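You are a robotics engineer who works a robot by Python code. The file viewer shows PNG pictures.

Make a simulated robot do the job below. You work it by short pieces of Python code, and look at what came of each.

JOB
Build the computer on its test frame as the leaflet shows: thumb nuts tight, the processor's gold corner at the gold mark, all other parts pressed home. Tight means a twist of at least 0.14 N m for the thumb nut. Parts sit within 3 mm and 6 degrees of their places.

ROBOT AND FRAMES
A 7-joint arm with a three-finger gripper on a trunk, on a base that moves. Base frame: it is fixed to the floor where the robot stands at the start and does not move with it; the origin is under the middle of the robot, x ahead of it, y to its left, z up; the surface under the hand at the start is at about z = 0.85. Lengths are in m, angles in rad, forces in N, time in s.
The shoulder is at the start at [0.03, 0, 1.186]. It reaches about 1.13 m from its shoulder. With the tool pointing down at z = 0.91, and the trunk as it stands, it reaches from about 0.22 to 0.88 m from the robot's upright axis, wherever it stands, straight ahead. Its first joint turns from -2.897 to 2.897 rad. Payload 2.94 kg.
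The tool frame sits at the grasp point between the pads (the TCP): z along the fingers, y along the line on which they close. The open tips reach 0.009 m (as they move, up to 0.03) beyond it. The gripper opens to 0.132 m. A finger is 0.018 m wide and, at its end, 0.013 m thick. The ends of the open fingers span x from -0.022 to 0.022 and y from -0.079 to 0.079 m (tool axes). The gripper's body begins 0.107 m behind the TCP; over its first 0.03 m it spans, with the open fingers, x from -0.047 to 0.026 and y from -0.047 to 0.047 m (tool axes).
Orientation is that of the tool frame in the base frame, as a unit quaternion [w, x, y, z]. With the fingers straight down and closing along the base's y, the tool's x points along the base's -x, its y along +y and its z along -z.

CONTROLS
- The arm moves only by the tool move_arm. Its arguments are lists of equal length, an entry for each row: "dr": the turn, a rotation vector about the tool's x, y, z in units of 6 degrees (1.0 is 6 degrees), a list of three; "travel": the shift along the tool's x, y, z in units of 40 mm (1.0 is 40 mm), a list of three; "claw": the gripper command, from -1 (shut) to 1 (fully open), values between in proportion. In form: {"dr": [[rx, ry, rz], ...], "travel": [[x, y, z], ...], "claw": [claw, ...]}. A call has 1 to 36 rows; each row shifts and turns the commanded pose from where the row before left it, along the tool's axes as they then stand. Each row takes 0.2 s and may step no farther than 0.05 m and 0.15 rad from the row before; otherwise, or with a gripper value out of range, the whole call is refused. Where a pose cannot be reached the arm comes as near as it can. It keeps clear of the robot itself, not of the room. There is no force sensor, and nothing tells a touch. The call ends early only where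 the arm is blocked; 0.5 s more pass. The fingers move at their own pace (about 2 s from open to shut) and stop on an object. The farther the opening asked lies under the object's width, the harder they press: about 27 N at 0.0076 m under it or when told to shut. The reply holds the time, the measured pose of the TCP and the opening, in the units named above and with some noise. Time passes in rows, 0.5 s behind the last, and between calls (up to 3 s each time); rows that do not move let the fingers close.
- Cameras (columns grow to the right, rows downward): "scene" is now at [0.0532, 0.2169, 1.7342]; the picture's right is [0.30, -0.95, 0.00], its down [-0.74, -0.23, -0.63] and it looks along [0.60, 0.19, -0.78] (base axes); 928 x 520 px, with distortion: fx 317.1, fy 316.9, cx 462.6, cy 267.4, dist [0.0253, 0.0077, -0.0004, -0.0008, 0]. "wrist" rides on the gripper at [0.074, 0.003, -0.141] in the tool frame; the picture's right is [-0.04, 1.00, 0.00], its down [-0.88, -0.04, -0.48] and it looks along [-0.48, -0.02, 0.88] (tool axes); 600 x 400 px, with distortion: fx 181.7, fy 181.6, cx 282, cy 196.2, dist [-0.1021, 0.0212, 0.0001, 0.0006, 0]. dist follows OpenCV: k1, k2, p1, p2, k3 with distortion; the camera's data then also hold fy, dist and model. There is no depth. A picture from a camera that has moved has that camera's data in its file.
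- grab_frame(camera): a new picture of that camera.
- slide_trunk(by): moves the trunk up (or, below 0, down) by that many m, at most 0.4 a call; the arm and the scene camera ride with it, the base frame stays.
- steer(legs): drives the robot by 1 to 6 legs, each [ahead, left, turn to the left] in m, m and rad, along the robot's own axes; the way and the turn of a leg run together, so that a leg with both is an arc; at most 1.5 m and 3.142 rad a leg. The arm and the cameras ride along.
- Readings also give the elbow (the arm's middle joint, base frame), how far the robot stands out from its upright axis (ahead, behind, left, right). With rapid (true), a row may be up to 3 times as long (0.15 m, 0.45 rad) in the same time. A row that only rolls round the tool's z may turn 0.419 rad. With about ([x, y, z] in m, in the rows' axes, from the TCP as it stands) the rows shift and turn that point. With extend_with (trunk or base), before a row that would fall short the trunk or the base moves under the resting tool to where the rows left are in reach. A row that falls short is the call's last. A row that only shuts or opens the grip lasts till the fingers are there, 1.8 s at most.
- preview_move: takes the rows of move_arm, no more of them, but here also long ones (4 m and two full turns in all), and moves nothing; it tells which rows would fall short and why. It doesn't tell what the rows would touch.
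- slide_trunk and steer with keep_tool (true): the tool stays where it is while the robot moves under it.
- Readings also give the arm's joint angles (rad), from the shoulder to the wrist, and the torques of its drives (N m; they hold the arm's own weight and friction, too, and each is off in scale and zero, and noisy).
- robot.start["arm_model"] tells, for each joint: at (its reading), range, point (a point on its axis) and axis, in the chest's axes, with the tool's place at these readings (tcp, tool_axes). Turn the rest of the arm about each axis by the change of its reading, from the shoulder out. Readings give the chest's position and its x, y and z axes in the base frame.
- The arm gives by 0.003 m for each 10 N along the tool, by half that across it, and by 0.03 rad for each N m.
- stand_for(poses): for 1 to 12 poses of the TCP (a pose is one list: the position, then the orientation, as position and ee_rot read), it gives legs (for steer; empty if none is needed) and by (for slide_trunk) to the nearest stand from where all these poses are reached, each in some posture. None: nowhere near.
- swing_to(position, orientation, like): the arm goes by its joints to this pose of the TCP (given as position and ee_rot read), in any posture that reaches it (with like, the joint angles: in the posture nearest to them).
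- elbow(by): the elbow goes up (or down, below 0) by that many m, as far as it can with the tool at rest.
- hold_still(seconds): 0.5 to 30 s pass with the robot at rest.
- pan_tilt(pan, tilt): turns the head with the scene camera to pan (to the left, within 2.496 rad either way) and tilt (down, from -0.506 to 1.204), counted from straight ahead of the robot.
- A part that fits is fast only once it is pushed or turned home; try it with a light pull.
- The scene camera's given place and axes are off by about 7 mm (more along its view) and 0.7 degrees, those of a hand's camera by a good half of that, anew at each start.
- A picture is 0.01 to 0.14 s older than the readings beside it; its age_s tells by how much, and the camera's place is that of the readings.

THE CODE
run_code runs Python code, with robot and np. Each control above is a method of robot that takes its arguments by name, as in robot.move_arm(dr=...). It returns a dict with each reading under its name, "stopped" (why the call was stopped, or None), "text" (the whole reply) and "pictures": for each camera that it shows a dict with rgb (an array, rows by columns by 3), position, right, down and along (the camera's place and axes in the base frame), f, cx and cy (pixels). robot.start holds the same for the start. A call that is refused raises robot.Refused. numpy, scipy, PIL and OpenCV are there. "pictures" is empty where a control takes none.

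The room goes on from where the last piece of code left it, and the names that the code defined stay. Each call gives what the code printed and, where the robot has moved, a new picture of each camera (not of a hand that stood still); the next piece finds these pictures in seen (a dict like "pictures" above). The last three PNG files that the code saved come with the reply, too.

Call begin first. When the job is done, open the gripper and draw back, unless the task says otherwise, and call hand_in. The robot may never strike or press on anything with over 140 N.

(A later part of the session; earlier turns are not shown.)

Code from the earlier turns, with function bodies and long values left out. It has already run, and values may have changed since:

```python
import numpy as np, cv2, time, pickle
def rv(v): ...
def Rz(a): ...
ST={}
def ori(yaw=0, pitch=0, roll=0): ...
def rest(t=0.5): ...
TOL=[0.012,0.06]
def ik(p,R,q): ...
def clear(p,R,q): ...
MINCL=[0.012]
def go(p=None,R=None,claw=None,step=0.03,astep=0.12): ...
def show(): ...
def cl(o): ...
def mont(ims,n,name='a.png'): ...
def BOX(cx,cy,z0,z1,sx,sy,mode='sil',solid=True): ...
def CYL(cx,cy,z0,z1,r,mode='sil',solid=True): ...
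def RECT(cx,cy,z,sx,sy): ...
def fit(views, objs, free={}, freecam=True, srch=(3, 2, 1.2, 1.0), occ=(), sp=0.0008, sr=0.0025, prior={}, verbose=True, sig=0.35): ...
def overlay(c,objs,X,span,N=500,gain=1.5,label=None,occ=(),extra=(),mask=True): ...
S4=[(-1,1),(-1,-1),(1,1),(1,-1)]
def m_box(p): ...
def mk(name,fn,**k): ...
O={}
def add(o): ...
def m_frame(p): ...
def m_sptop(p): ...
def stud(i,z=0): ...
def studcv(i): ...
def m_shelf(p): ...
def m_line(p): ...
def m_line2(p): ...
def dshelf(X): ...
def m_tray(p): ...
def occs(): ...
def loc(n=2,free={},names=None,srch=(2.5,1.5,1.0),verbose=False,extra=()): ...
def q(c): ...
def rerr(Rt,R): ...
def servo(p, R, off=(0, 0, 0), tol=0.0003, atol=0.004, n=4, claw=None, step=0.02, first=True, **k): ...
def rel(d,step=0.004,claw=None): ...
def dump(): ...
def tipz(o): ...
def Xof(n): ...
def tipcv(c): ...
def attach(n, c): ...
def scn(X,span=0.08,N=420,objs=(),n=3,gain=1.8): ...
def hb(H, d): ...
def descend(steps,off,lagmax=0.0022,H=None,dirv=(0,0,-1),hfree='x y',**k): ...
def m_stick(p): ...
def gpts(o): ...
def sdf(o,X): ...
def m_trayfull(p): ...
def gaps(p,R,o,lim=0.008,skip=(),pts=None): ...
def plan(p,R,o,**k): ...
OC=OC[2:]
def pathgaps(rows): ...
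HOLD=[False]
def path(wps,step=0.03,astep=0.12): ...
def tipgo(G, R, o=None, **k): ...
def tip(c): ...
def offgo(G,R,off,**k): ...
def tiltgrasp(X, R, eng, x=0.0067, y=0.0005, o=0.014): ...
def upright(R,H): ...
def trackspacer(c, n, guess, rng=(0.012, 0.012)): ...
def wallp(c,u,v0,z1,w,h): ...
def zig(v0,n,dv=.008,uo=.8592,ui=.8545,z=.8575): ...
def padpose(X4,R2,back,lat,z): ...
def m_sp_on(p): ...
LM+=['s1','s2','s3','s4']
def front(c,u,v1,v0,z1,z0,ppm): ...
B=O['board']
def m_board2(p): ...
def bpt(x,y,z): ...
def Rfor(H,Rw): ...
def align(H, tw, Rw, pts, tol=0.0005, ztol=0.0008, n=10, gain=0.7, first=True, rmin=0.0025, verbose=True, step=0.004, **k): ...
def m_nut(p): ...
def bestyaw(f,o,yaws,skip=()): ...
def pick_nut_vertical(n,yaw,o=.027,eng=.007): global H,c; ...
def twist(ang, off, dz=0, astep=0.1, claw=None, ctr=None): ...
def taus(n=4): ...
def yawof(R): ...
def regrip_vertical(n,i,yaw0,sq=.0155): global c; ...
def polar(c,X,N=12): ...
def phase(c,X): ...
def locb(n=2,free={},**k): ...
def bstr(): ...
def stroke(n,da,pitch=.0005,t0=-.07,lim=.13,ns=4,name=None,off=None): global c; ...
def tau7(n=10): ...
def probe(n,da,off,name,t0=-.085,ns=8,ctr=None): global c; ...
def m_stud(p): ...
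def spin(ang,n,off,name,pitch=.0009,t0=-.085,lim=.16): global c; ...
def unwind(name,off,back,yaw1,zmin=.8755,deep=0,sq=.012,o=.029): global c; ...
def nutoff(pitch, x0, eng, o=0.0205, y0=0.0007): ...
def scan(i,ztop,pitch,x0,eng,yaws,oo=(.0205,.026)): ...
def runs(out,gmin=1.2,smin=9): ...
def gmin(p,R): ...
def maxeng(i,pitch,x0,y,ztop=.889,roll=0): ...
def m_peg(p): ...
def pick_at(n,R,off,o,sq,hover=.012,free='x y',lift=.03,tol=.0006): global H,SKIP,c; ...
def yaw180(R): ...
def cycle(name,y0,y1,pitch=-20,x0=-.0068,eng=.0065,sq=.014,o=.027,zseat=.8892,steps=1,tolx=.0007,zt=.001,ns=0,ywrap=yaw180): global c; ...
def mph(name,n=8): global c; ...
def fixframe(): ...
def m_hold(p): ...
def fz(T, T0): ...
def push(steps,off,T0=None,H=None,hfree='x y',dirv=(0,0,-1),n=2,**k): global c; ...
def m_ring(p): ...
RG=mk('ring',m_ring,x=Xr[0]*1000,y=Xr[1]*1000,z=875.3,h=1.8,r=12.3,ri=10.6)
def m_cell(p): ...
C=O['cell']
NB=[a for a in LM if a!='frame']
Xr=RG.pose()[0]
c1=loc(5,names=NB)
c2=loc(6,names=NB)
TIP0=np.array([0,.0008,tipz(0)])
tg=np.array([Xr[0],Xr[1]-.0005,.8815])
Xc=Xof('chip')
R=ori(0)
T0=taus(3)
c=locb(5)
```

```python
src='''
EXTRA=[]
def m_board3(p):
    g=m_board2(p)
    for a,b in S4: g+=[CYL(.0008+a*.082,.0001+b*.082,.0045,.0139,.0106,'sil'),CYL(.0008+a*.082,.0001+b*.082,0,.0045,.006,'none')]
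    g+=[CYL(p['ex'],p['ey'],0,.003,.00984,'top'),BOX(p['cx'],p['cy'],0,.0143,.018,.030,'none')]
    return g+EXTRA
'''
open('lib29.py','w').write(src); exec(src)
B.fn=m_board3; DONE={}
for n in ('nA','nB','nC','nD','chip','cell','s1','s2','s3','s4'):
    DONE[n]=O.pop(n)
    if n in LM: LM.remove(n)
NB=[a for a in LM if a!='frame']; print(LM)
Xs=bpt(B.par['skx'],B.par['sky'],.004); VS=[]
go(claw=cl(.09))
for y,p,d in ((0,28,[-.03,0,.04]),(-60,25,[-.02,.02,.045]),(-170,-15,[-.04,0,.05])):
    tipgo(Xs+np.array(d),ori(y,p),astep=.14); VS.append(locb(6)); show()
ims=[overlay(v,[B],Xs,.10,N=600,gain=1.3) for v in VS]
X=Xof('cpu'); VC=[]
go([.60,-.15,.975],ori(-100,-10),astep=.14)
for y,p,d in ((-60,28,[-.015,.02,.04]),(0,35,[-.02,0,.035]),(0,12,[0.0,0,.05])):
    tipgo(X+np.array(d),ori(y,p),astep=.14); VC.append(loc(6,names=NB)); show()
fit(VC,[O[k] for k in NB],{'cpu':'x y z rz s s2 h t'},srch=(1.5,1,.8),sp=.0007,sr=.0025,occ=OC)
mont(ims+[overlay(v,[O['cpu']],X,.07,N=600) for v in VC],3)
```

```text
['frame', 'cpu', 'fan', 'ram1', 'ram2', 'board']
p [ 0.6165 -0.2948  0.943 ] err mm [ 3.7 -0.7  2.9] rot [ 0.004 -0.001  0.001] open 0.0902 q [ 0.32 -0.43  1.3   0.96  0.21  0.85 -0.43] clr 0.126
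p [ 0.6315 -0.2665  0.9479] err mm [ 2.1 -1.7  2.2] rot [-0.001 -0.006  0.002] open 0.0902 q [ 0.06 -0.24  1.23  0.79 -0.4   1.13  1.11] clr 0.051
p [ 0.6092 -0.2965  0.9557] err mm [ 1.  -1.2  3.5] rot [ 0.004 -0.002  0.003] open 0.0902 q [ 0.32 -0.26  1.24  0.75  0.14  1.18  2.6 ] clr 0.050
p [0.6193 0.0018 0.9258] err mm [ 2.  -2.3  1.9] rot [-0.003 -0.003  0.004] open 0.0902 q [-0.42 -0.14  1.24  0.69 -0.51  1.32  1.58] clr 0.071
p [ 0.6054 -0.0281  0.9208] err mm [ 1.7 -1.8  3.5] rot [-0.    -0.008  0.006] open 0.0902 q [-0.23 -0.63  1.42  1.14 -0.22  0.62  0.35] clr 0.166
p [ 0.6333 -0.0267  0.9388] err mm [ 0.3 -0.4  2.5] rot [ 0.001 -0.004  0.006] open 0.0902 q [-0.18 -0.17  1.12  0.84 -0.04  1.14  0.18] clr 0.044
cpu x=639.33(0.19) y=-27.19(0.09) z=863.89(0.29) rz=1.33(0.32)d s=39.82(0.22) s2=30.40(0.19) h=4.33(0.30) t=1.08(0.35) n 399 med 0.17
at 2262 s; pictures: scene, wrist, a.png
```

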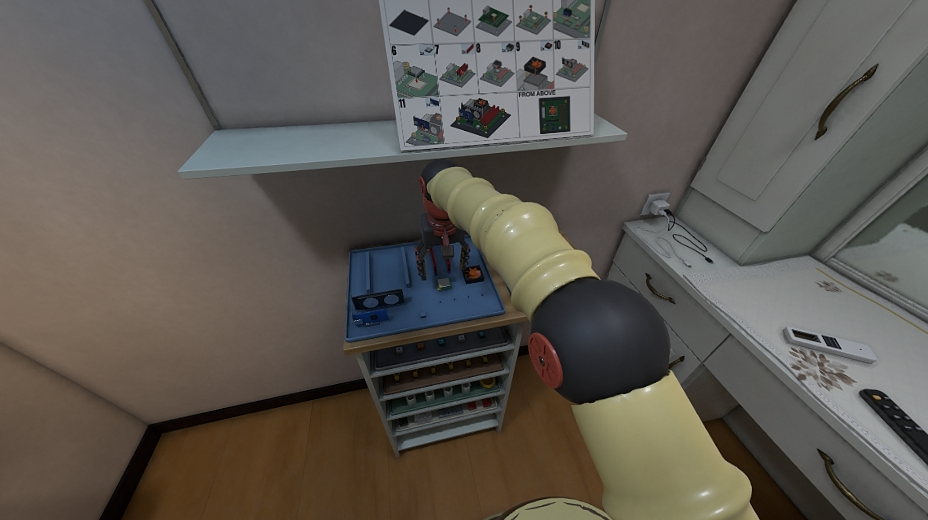

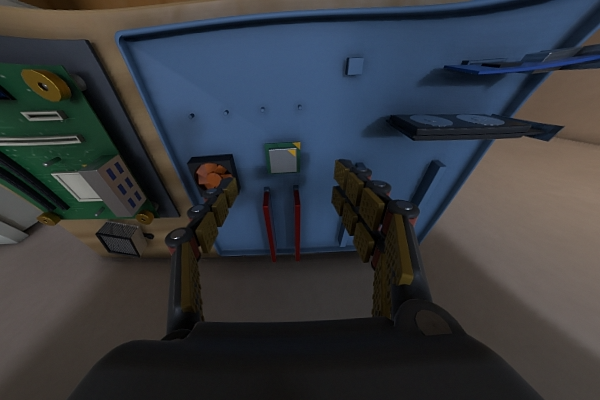

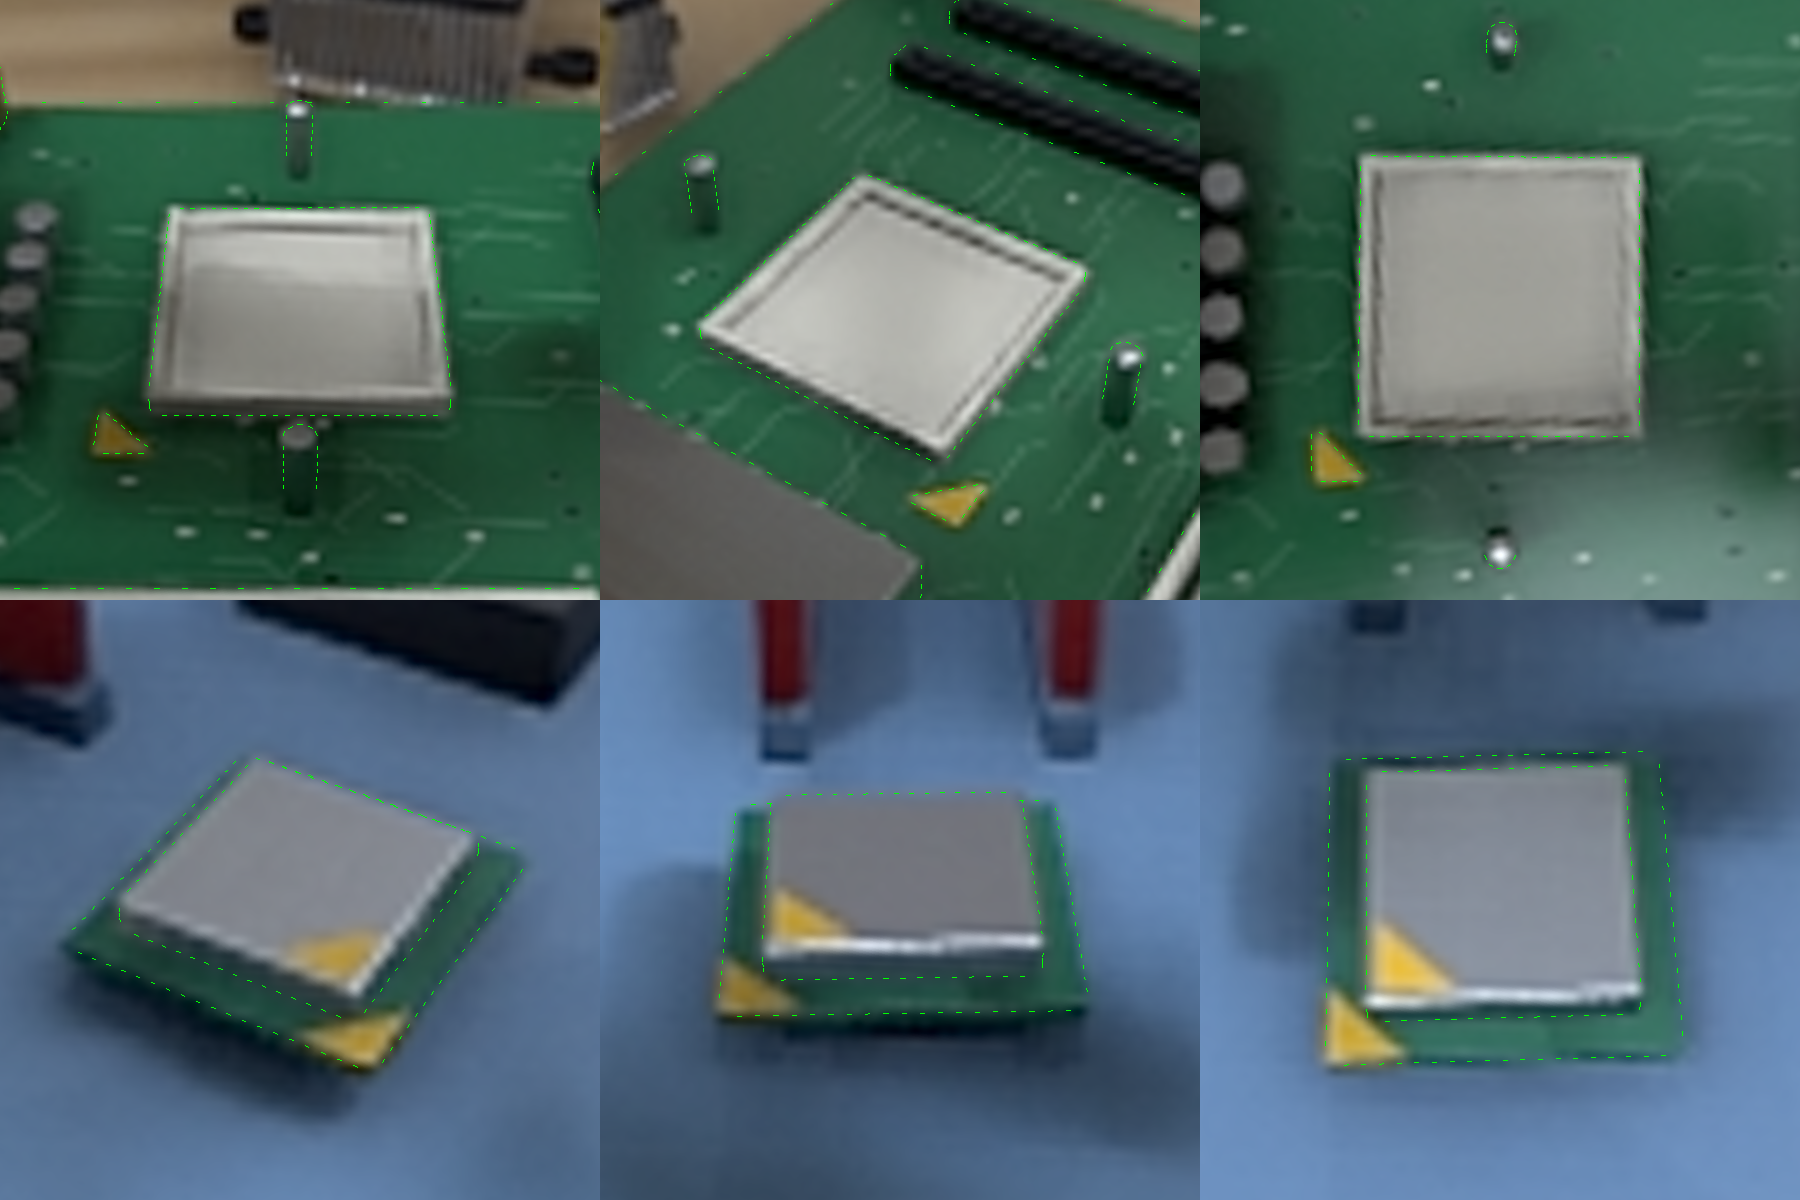

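```python
P=O['cpu']; P.par.update(z=.8630,h=.0051,t=.002,s=.040,s2=.030)
def m_cpu(p): return [BOX(0,0,-p['t'],0,p['s'],p['s'],'top'),BOX(0,0,0,p['h'],p['s2'],p['s2'],'top')]
P.fn=m_cpu
fit(VC,[O[k] for k in NB],{'cpu':'x y z rz s s2 h'},srch=(1.5,1,.8),sp=.0007,sr=.0025,occ=OC)
def m_sock(p): return RECT(0,0,0,p['s'],p['s'])+RECT(0,0,0,p['si'],p['si'])
Xs=bpt(B.par['skx'],B.par['sky'],.0048)
SK=mk('sock',m_sock,x=Xs[0]*1000,y=Xs[1]*1000,z=880.1,rz=np.degrees(B.par['rz']),s=46.5,si=41.3)
fit(VS,[SK],{'sock':'x y z rz s si'},freecam=False,srch=(1,.8,.7),occ=[]); print(Xs,bstr())
for pt in (4,5,6,7):
    R=ori(0,pt); off=nutoff(pt,-.002,.003,o=.030); out=[]
    for X in (Xof('cpu')+[0,0,.005],Xs+[0,0,.005],Xs+[0,0,.011]):
        p=X-R@off; out.append(round(1000*clear(p,R,ik(p,R,ST['q'])),1))
    print(pt,out)
```

```text
cpu x=639.13(0.20) y=-27.17(0.09) z=862.72(0.27) rz=1.27(0.33)d s=39.90(0.17) s2=30.46(0.15) h=5.46(0.20) n 374 med 0.17
sock x=656.84(0.09) y=-295.23(0.08) z=879.25(0.12) rz=-0.27(0.22)d s=47.14(0.12) si=40.93(0.17) n 487 med 0.14
[ 0.6568 -0.2951  0.8801] B 626.6 -309.0 -0.21
4 [np.float64(19.6), np.float64(-0.5), np.float64(-3.4)]
5 [np.float64(24.0), np.float64(4.2), np.float64(1.5)]
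6 [np.float64(28.5), np.float64(9.0), np.float64(6.5)]
7 [np.float64(33.1), np.float64(13.9), np.float64(11.6)]
at 2262 s; pictures: none, as the robot has not moved
```

```python
PT=6.3; R=ori(1.27,PT); X=Xof('cpu')
off=nutoff(PT,-.005,-.020*np.tan(np.radians(PT)),o=.034,y0=.0009); print(off)
offgo(X+[0,0,.03],R,off,claw=cl(.0345)); 
c=servo(X+[0,0,.012],R,off=off,tol=.0008,n=2,free={'cpu':'x y'},verbose=True,step=.01,names=NB); X=Xof('cpu')
SKIP={'cpu'}
c=servo(X+[0,0,.0015],R,off=off,tol=.0005,n=4,step=.004,names=NB,atol=.006); T0=taus(3); show()
c=push([.0008]*5,off,T0,None,names=NB); print(X*1000)
mont([overlay(c,[P],X,.07,N=600,extra=tipcv(c))],1)
```

```text
[-0.0048  0.0009  0.0329]
cpu x=639.05(0.18) y=-27.19(0.16) n 95 med 0.26
  servo [-0.18  0.18 -0.29] [ 7.2 -2.8 -3.3] sd [0.14 0.09 0.15]
  servo [-0.04 -0.59  0.31] [-0.3 -1.3 -3. ] sd [0.11 0.08 0.14]
  servo [ 0.35  0.27 -0.16] [-0.4 -1.  -3. ] sd [0.11 0.07 0.14]
p [ 0.6309 -0.0291  0.8963] err mm [ 1.9 -1.3  1.6] rot [-0.002 -0.001  0.006] open 0.0336 q [-0.17 -0.08  1.1   0.83 -0.01  1.18  0.14] clr 0.032
cmd 0.8 [638.56 -27.34 863.49] F [-0.3 -0.3  0.1] o 0.0336 
cmd 1.6 [638.09 -28.11 862.97] F [ 0.3 -0.3  0.5] o 0.0336 
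cmd 2.4 [637.88 -27.89 862.72] F [ 0.5 -0.   0.5] o 0.0336 
cmd 3.2 [638.6  -27.75 862.37] F [-0.1  0.1  0.8] o 0.0336 
cmd 4.0 [638.61 -27.78 862.33] F [-0.1  0.4  2.8] o 0.0336 
[639.0544 -27.1861 862.7221]
at 2270 s; pictures: scene, wrist, a.png
```

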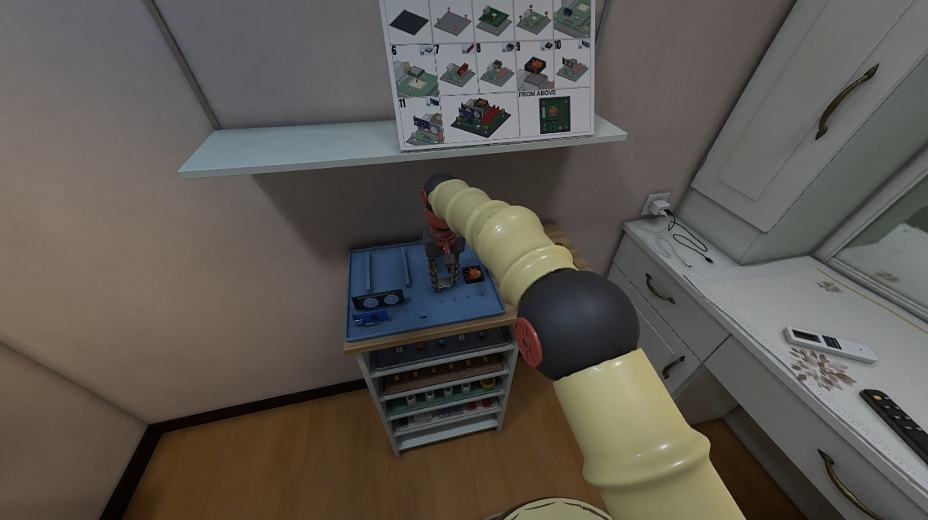

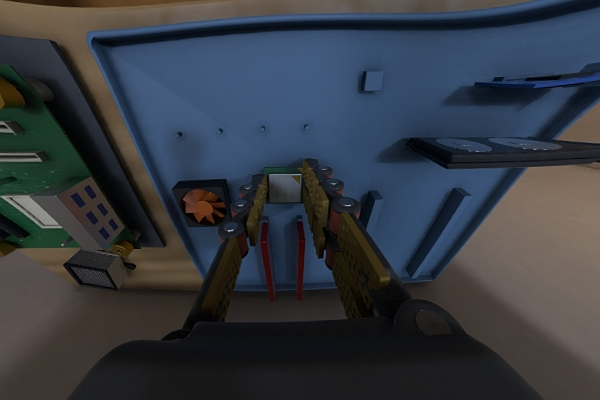

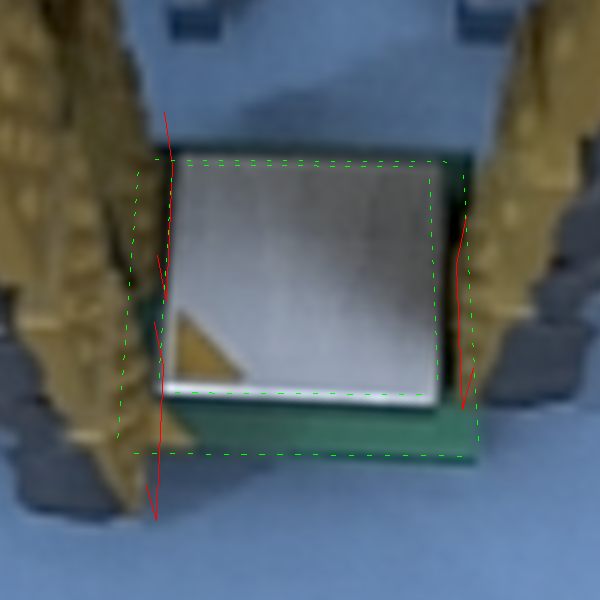

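```python
c0=c; p0=P.copy('cpu0'); fit([c0],[p0],{'cpu0':'x y z rx ry rz'},freecam=False,srch=(2.5,1.5,1))
rel([0,0,.004],step=.002); c=loc(5,names=[a for a in NB if a!='cpu']); p1=P.copy('cpu1'); fit([c],[p1],{'cpu1':'x y rz'},freecam=False,srch=(2.5,1.5,1)); print((c['p']+c['R']@off)*1000)
mont([overlay(c0,[p0],X,.07,N=600,extra=tipcv(c0)),overlay(c,[p1],X,.07,N=600,extra=tipcv(c))],2)
```

```text
cpu0 x=637.66(1.21) y=-27.84(0.30) z=864.76(1.99) rx=-1.41(2.05)d ry=-1.03(1.15)d rz=-1.60(1.01)d n 77 med 0.09
cpu1 x=638.89(0.12) y=-27.71(0.15) rz=-1.02(0.57)d n 85 med 0.23
[638.3818 -27.5106 864.0375]
at 2270 s; pictures: scene, wrist, a.png
```

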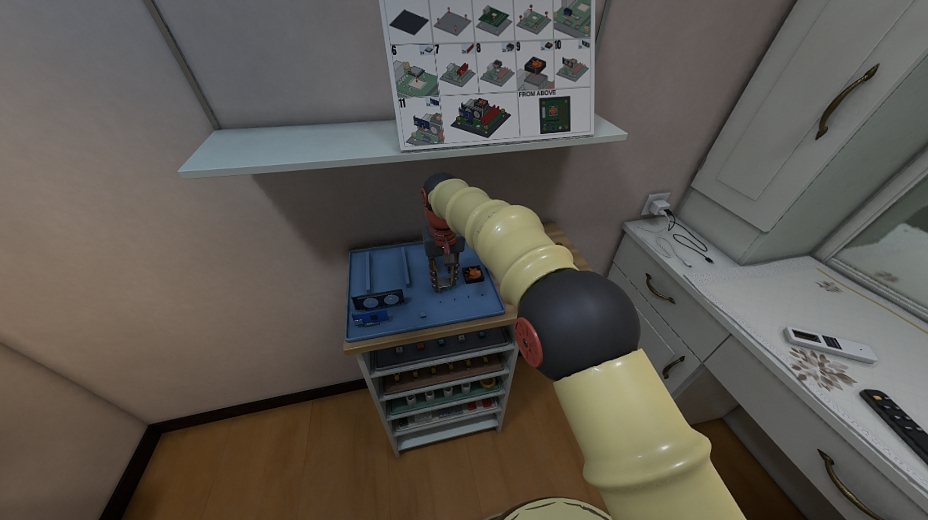

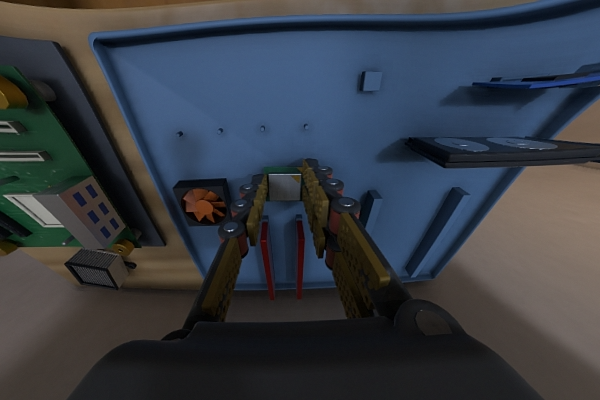

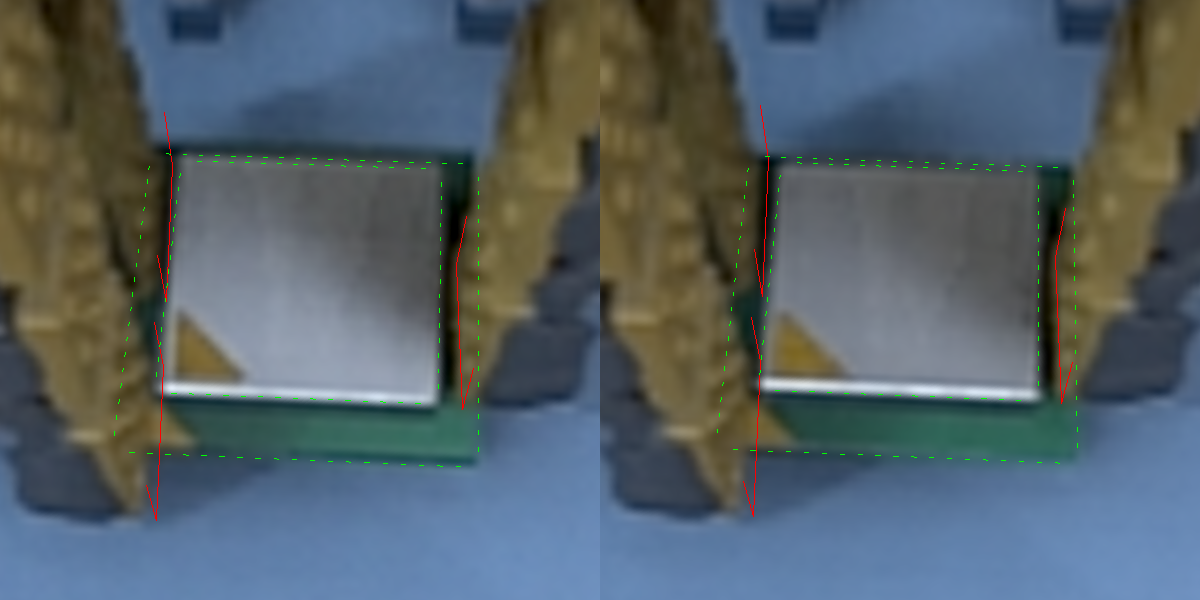

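```python
P.par.update(x=p1.par['x'],y=p1.par['y'],rz=p1.par['rz'])
rel([0,0,.004],step=.002); go(claw=cl(.037)); PP=2.5; X=Xof('cpu'); R=ori(np.degrees(P.par['rz']),PP)
off=nutoff(PP,-.002,-.020*np.tan(np.radians(PP)),o=.030,y0=.0009)
MINCL[0]=.006
c=servo(X+[0,0,.005],R,off=off,tol=.0008,n=2,free={'cpu':'x y rz'},verbose=True,step=.004,names=NB); X=Xof('cpu'); R=ori(np.degrees(P.par['rz']),PP); show()
c=servo(X+[0,0,.0016],R,off=off,tol=.0005,n=4,step=.004,names=NB,atol=.006)
for k in range(4):
    z=(c['p']+c['R']@off-X)[2]; print('z',z*1000)
    if z<.0009: break
    rel([0,0,-.0006]); c=loc(3,names=NB)
c1=loc(4,free={'cpu':'x y rz'},names=NB,verbose=True); print((c1['p']+c1['R']@off-Xof('cpu'))*1000)
go(claw=cl(.0245)); rest(.5); nb=[a for a in NB if a!='cpu']; c2=loc(4,names=nb); print(ST['open'],(c2['p']+c2['R']@off-Xof('cpu'))*1000)
H=attach('cpu',c2); h2=H.copy(); fit([c2],[h2],{H.name:'x y rz'},freecam=False,srch=(2,1.2,1))
rel([0,0,.003],step=.002); c3=loc(4,names=nb); h=H.copy(); fit([c3],[h],{h.name:'x y rz'},freecam=False,srch=(2,1.2,1)); print(ST['open'],(c3['p']+c3['R']@off-Xof('cpu'))*1000); show()
mont([overlay(c1,[P],X,.07,N=600,extra=tipcv(c1)),overlay(c2,[h2],X,.07,N=600,extra=tipcv(c2)),overlay(c3,[h],X,.07,N=600,extra=tipcv(c3))],3)
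```

```text
cpu x=639.02(0.17) y=-27.88(0.18) rz=-0.79(0.55)d n 84 med 0.21
  servo [ 0.48  0.91 -0.58] [-0.1  1.4  4. ] sd [0.13 0.08 0.15]
cpu x=638.99(0.17) y=-27.83(0.14) rz=-0.74(0.53)d n 98 med 0.19
  servo [0.08 0.12 0.04] [-1.   0.9  4.2] sd [0.14 0.08 0.15]
p [ 0.6353 -0.0289  0.8989] err mm [ 0.9 -1.8  2.2] rot [-0.001  0.     0.001] open 0.0366 q [-0.17 -0.    1.07  0.75 -0.01  1.28  0.18] clr 0.012
  servo [ 0.12 -0.24  0.67] [ 1.1 -0.9  0.6] sd [0.1  0.06 0.14]
  servo [-0.56 -0.2   0.35] [ 0.6 -0.9  0.6] sd [0.1  0.06 0.14]
  servo [ 0.51 -0.48 -0.15] [ 0.6 -0.3  0.8] sd [0.1  0.06 0.14]
  servo [-0.1   0.57 -0.16] [ 0.7 -0.3  0.6] sd [0.1  0.07 0.14]
  servo [-0.08  0.58 -0.16] [ 0.5 -0.4  0.6] sd [0.1  0.07 0.14]
z 1.7648874620889154
z 0.8806485053867164
cpu x=638.93(0.17) y=-27.83(0.13) rz=-0.92(0.49)d n 98 med 0.16
[0.2528 0.7085 0.8752]
0.031 [ 0.9314 -0.0473  1.1619]
cpu_h x=-1.88(0.11) y=0.77(0.32) rz=-0.17(0.62)d n 63 med 0.23
cpu_h x=-1.90(0.11) y=0.76(0.33) rz=-0.09(0.66)d n 63 med 0.25
0.031 [0.7047 0.4535 3.8326]
p [ 0.6379 -0.0285  0.8965] err mm [ 3.3 -1.2  0.2] rot [0.004 0.    0.   ] open 0.031 q [-0.16 -0.    1.06  0.75  0.    1.27  0.17] clr 0.011
at 2279 s; pictures: scene, wrist, a.png
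```

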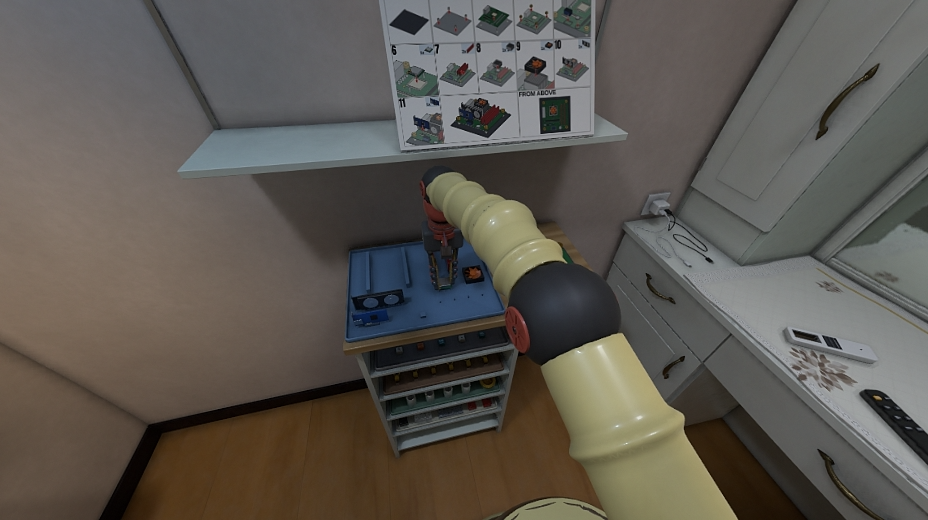

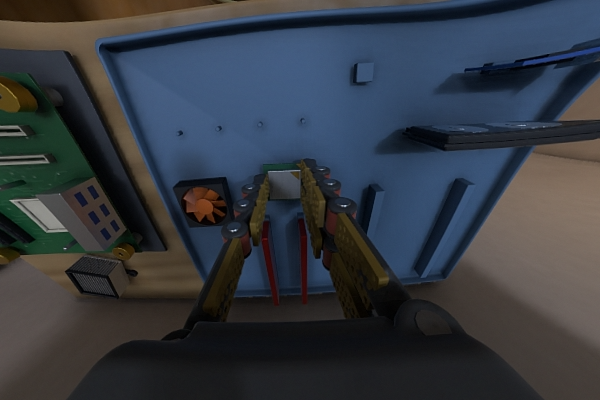

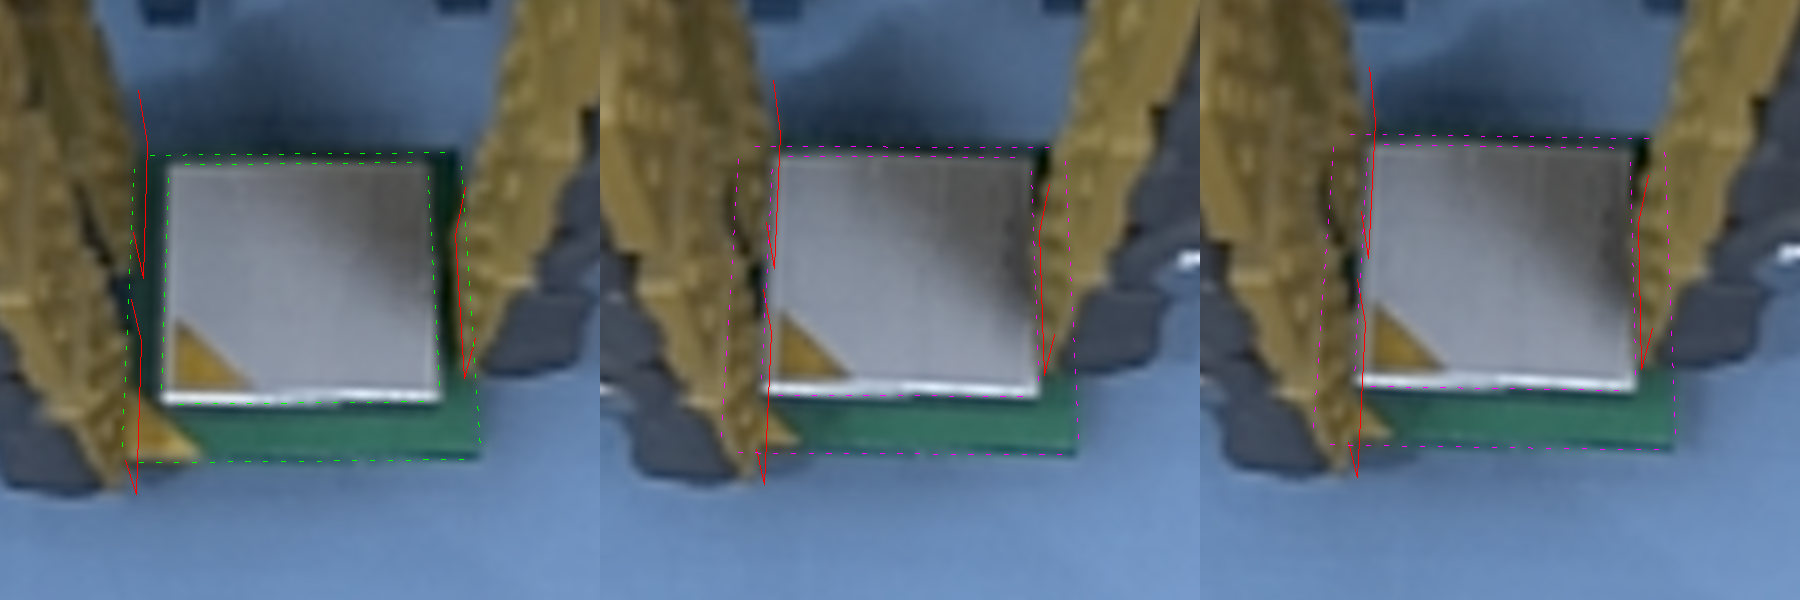

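```python
H=h; LM.remove('cpu'); NB=[a for a in LM if a!='frame']; P.par['z']=0; HOLD[0]=True; SKIP=set()
off=hb(H,0); Rb=Rz(B.par['rz'])
def Rt(d): return Rz(B.par['rz'])@rv([0,-np.radians(d),0])
offgo([.637,-.028,.872],Rfor(H,Rt(3)),off,step=.003,astep=.03)
offgo([.61,-.03,.90],Rfor(H,Rt(4)),off,step=.012)
offgo([.585,-.08,.928],Rfor(H,Rt(4)),off,step=.02)
offgo([.585,-.295,.928],Rfor(H,Rt(4)),off,step=.02)
c=locb(4); h=H.copy(); fit([c],[h],{h.name:'x y rz'},freecam=False,srch=(2,1.2,1)); print(ST['open'],bstr()); ST['bp']=ST['cp']-c['p']; ST['ba']=rerr(ST['cR'],c['R'])
offgo([.60,-.295,.903],Rfor(H,Rt(7)),off,step=.012)
c=locb(5); sk=SK.copy(); fit([c],[sk],{'sock':'x y'},freecam=False,srch=(1,.8,.7),occ=[H]); print(bpt(B.par['skx'],B.par['sky'],0),bstr())
offgo([.657,-.295,.899],Rfor(H,Rt(7)),off,step=.01)
c=locb(5); h=H.copy(); fit([c],[h],{h.name:'x y rz'},freecam=False,srch=(2,1.2,1)); show()
mont([overlay(c,[B,SK,H],Xs,.10,N=700,extra=tipcv(c))],1)
```

```text
cpu_h x=-2.16(0.11) y=0.74(0.29) rz=-0.17(0.69)d n 64 med 0.20
0.031 B 626.0 -308.6 -0.34
sock x=657.01(0.21) y=-295.09(0.22) n 70 med 0.13
[ 0.6567 -0.2946  0.8753] B 626.5 -308.5 -0.21
cpu_h x=-2.03(0.11) y=0.77(0.32) rz=0.10(0.65)d n 63 med 0.22
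p [ 0.6509 -0.2948  0.9309] err mm [ 3.2 -1.7  1.2] rot [-0.004 -0.003  0.006] open 0.031 q [ 0.26 -0.02  1.05  0.73  0.05  1.22 -0.28] clr 0.020
at 2288 s; pictures: scene, wrist, a.png
```

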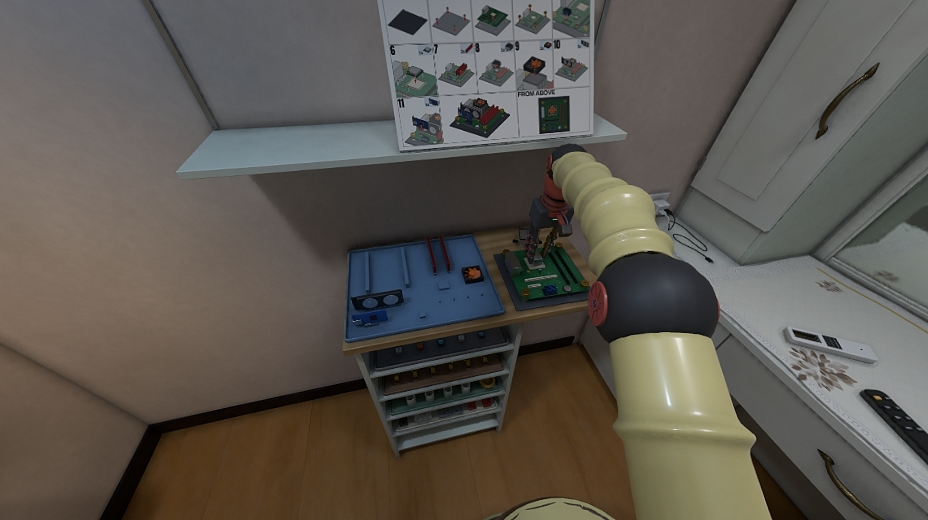

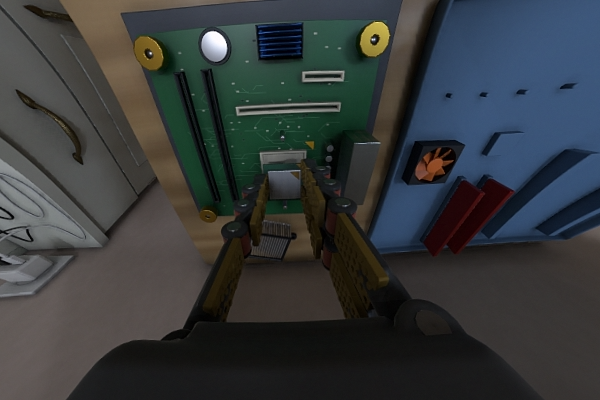

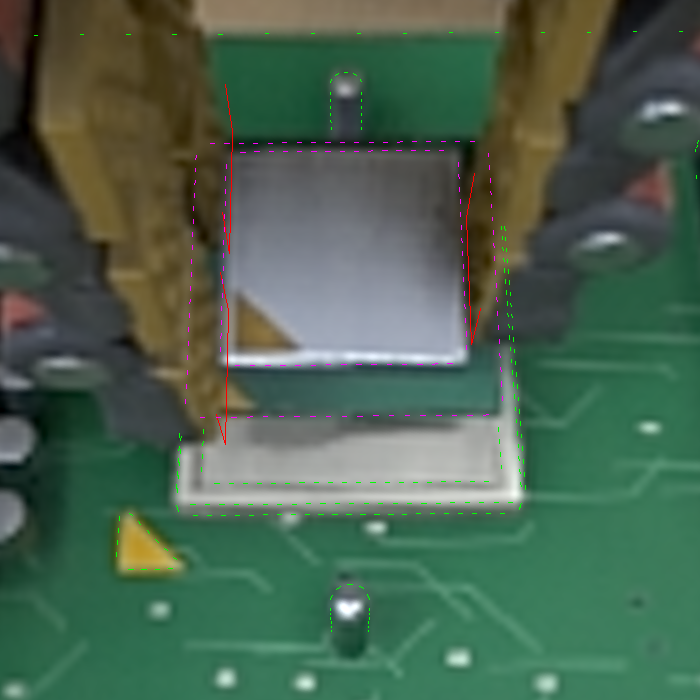

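```python
Xs=np.array([(sk.par['x']+SK.par['x'])/2,(sk.par['y']+SK.par['y'])/2,.8797])
H.par['x']=(H.par['x']+h.par['x'])/2
off=hb(H,0); PTS=[[a*.02,b*.02,-.002] for a in(-1,1) for b in(-1,1)]
tw=Xs+[-.00015,0,.0052]; Rw=Rz(np.radians(-.25))@rv([0,-np.radians(4),0])
offgo(tw+[0,0,.004],Rfor(H,Rw),off,step=.004,astep=.03); SKIP={'board'}
c=align(H,tw,Rw,PTS,tol=.0003,ztol=.0008,n=10,names=NB); show()
c=loc(5,names=NB)
mont([overlay(c,[SK,H],Xs,.07,N=700,extra=tipcv(c))],1)
```

```text
align [-0.82 -1.4  -0.42] [ 0.1 -1.9  0.8] max xy 1.64 z 0.46
  align [0.62 0.04 0.02] [ 0.7 -1.3  0.7] max xy 0.63 z 0.06
  align [ 0.58  0.33 -0.01] [ 0.5 -1.3  0.7] max xy 0.69 z 0.04
  align [-0.88 -0.43 -0.36] [ 0.3 -2.2  0.7] max xy 0.99 z 0.41
  align [ 0.07 -0.63 -0.31] [ 0.3 -1.3  0.7] max xy 0.65 z 0.34
  align [ 0.07 -0.63 -0.35] [ 0.4 -1.4  0.7] max xy 0.65 z 0.38
  align [ 0.14  0.31 -0.58] [ 0.3 -1.9  0.7] max xy 0.36 z 0.63
  align [-0.07  0.48  0.3 ] [ 0.3 -1.6  0.7] max xy 0.50 z 0.34
  align [0.02 0.48 0.31] [ 0.2 -1.7  0.7] max xy 0.49 z 0.34
  align [0.02 0.45 0.27] [ 0.1 -1.8  0.7] max xy 0.47 z 0.31
  align [0.88 0.22 0.22] [ 0.6 -1.3  0.7] max xy 0.92 z 0.26
p [ 0.6504 -0.2956  0.9165] err mm [ 1.7 -1.2  1.5] rot [-0.001 -0.004  0.004] open 0.031 q [ 0.26  0.04  1.03  0.71  0.04  1.26 -0.27] clr 0.010
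at 2294 s; pictures: scene, wrist, a.png
```

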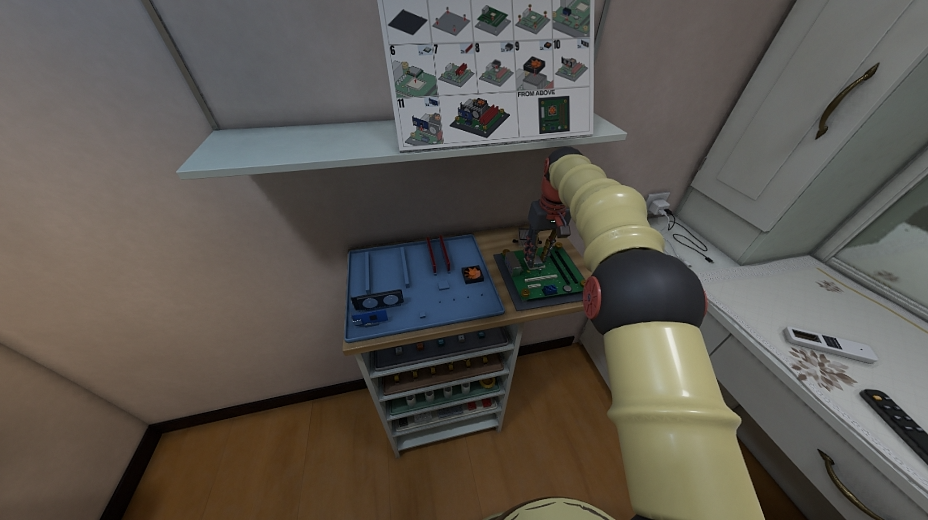

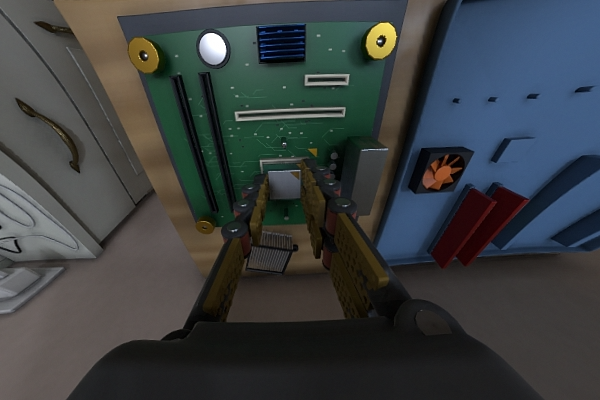

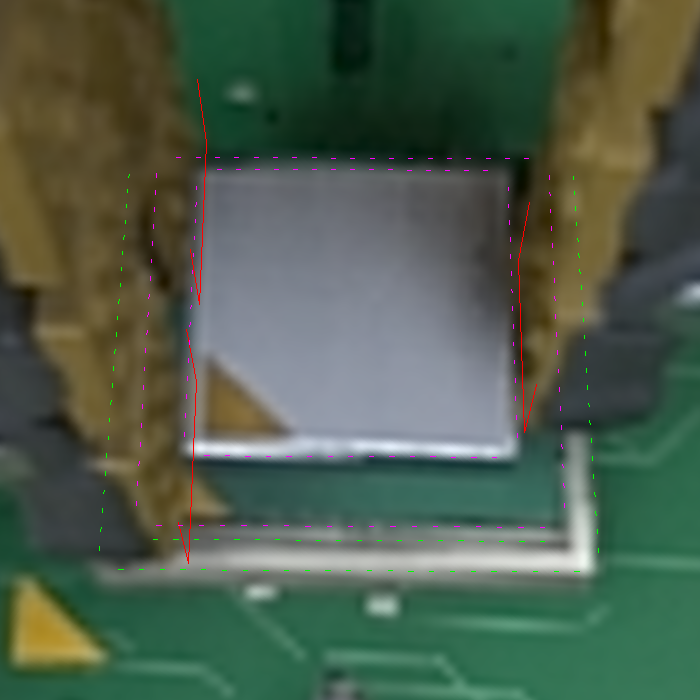

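```python
def creep(tgt,off,zs,T0,gain=.6,fmax=3.5,dead=.0002,H=None,**k):
    # step down while correcting sideways towards tgt (xy of the tool point off)
    global c
    for dz in zs:
        c=ST['c']; x=c['p']+c['R']@off; e=np.array(tgt)[:2]-x[:2]; e=np.where(abs(e)<dead,0,e)*gain
        rel([e[0],e[1],-dz],step=.003); T=ST['tau'].copy(); h=H.copy() if H else None
        c=loc(3,free={h.name:'x y'},extra=[h],**k) if H else loc(3,**k); x=c['p']+c['R']@off; F=fz(T,T0)
        print('err',np.round((x[:2]-np.array(tgt)[:2])*1000,2),'z %.2f'%(x[2]*1000),'F',np.round(F,1),'o',ST['open'],np.round(np.array([h.par[a]-H.par[a] for a in 'xy'])*1000,2) if H else '')
        if F[2]>fmax: return False
    return True
T0=taus(3)
creep(tw+[.0003,0,0],off,[0,.0006,.0006,.0006,.0006,.0006,.0006,.0006,.0006],T0,H=H,names=NB,fmax=2.5)
c=loc(5,names=NB)
mont([overlay(c,[SK,H],Xs,.07,N=700,extra=tipcv(c))],1)
```

```text
err [0.23 0.54] z 885.21 F [-0.2 -0.1 -0.2] o 0.031 [ 0.01 -0.99]
err [-0.58 -0.08] z 883.96 F [ 0.8 -0.3 -0.3] o 0.031 [ 0.01 -0.57]
err [-0.1   0.22] z 883.87 F [-0.1  0.3 -0.5] o 0.031 [ 0.01 -0.86]
err [-0.    0.18] z 883.01 F [-0.  -0.2  1. ] o 0.031 [ 0.02 -0.98]
err [0.09 0.18] z 882.13 F [0.2 0.4 0. ] o 0.031 [-0.01 -1.08]
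err [0.01 0.17] z 882.13 F [ 0.4  0.  -0.2] o 0.031 [ 0.   -1.08]
err [0.13 0.15] z 881.32 F [-0.   0.   0.1] o 0.031 [-0.02 -1.14]
err [0.25 0.11] z 880.33 F [ 0.2  0.3 -0.2] o 0.031 [-0.03 -0.24]
err [0.24 0.11] z 880.30 F [ 0.3 -0.1 -0.3] o 0.031 [-0.01 -0.25]
at 2299 s; pictures: scene, wrist, a.png
```

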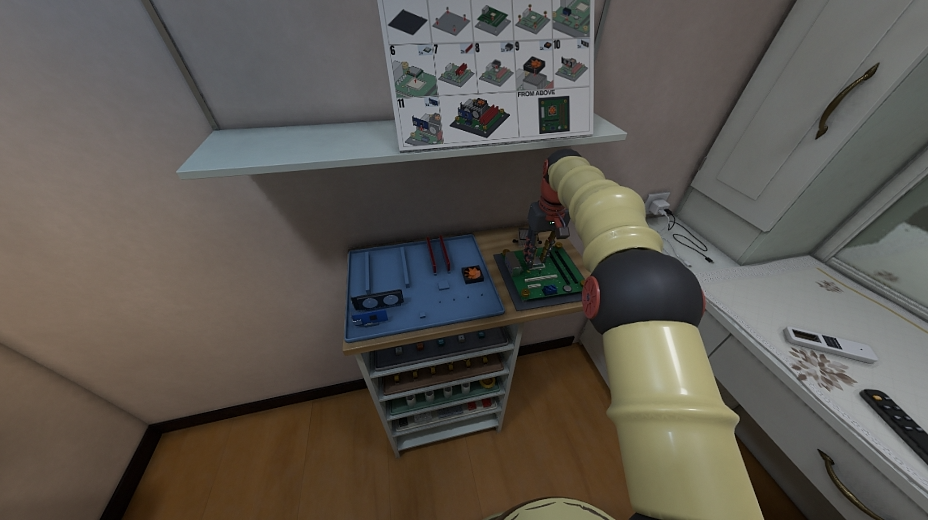

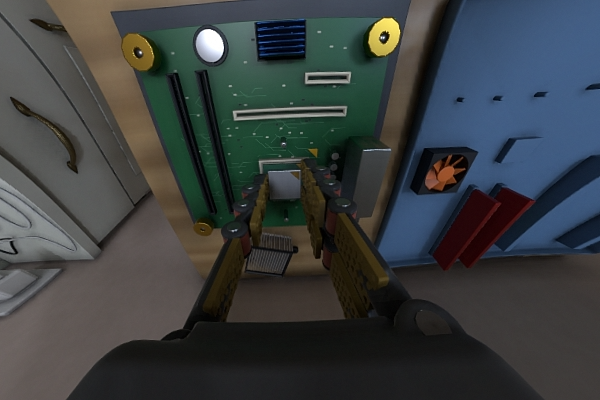

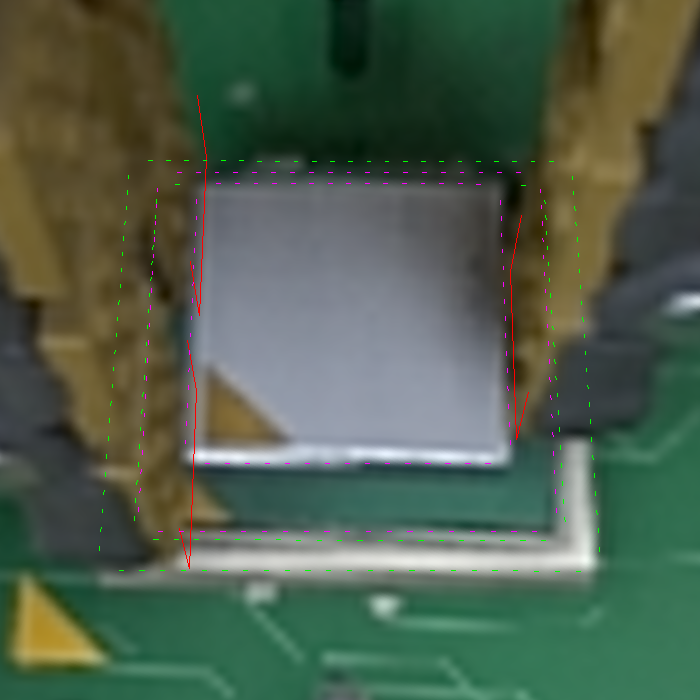

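```python
creep(tw+[.0,0,0],off,[.0005]*6,T0,H=H,names=NB,fmax=2.0)
c=loc(5,names=NB)
mont([overlay(c,[SK,H],Xs,.07,N=700,extra=tipcv(c))],1)
```

```text
err [-0.27  0.31] z 879.83 F [ 0.7 -0.2  1.1] o 0.031 [ 0.38 -0.15]
err [0.34 0.24] z 879.73 F [-0.4  0.1  1.1] o 0.031 [-0.03 -0.17]
err [0.49 0.16] z 879.74 F [ 1.  -0.4  2.1] o 0.031 [-0.03 -0.16]
at 2301 s; pictures: scene, wrist, a.png
```

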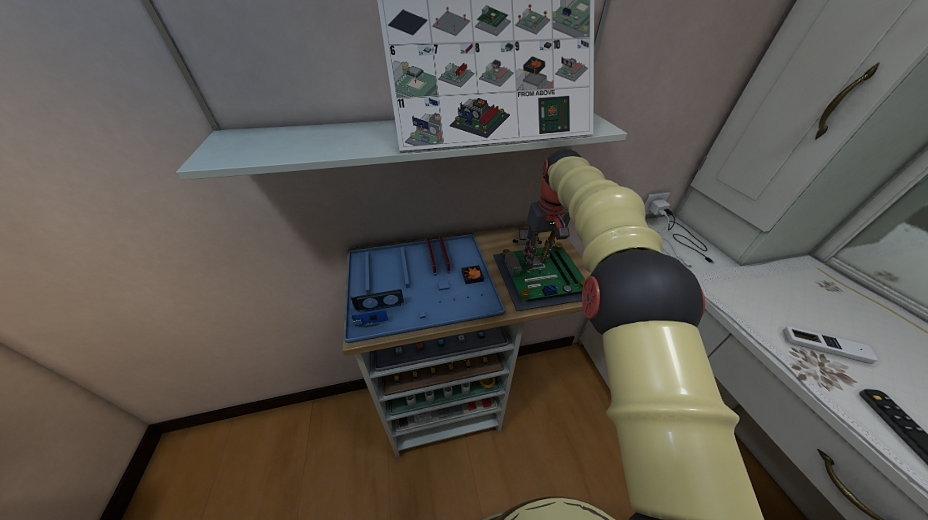

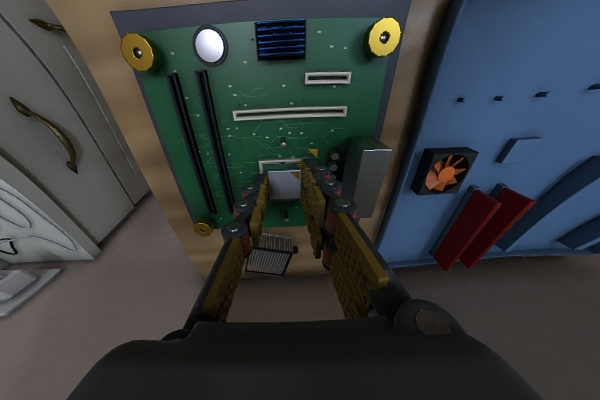

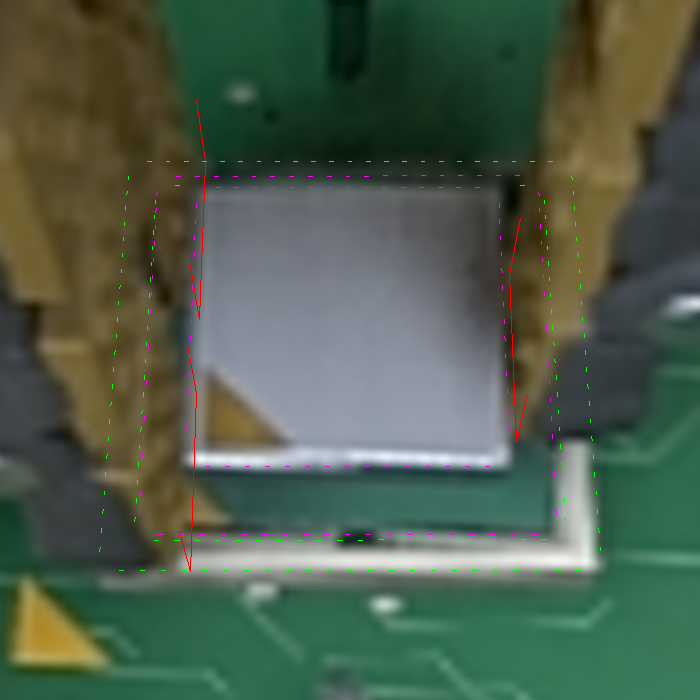

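```python
rel([-.0003,0,.0007]); go(claw=cl(.036)); HOLD[0]=False; rest(.5)
rel([-.001,0,.005],step=.002); R=ori(-.25,9); 
P.par.update(x=Xs[0],y=Xs[1],z=.8785,rx=0,ry=0,rz=np.radians(-.25)); P.R0=np.eye(3)
SKIP=set(); tipgo(Xs+[-.003,0,.018],R,.036,step=.004,astep=.03); go(claw=cl(.06))
c1=locb(6); show()
tipgo(Xs+[-.02,0,.035],ori(0,28),astep=.1); c2=locb(6)
tipgo(Xs+[-.02,0.015,.04],ori(-55,25),astep=.14); c3=locb(6)
fit([c1,c2,c3],[P],{'cpu':'x y z rx ry rz'},freecam=False,srch=(2,1.2,.8),occ=[]); print(bpt(B.par['skx'],B.par['sky'],0),bstr())
mont([overlay(v,[SK,P],Xs,.08,N=600) for v in (c1,c2,c3)],3)
```

```text
p [ 0.6488 -0.2955  0.9266] err mm [ 1.3 -2.2  0.3] rot [-0.003 -0.004  0.003] open 0.0602 q [ 0.26 -0.02  1.04  0.74  0.05  1.22 -0.28] clr 0.021
cpu x=655.49(0.16) y=-295.29(0.07) z=879.41(0.18) rx=-3.18(0.48)d ry=0.01(0.42)d rz=-1.03(0.34)d n 382 med 0.19
[ 0.6564 -0.2947  0.8753] B 626.2 -308.5 -0.25
at 2310 s; pictures: scene, wrist, a.png
```

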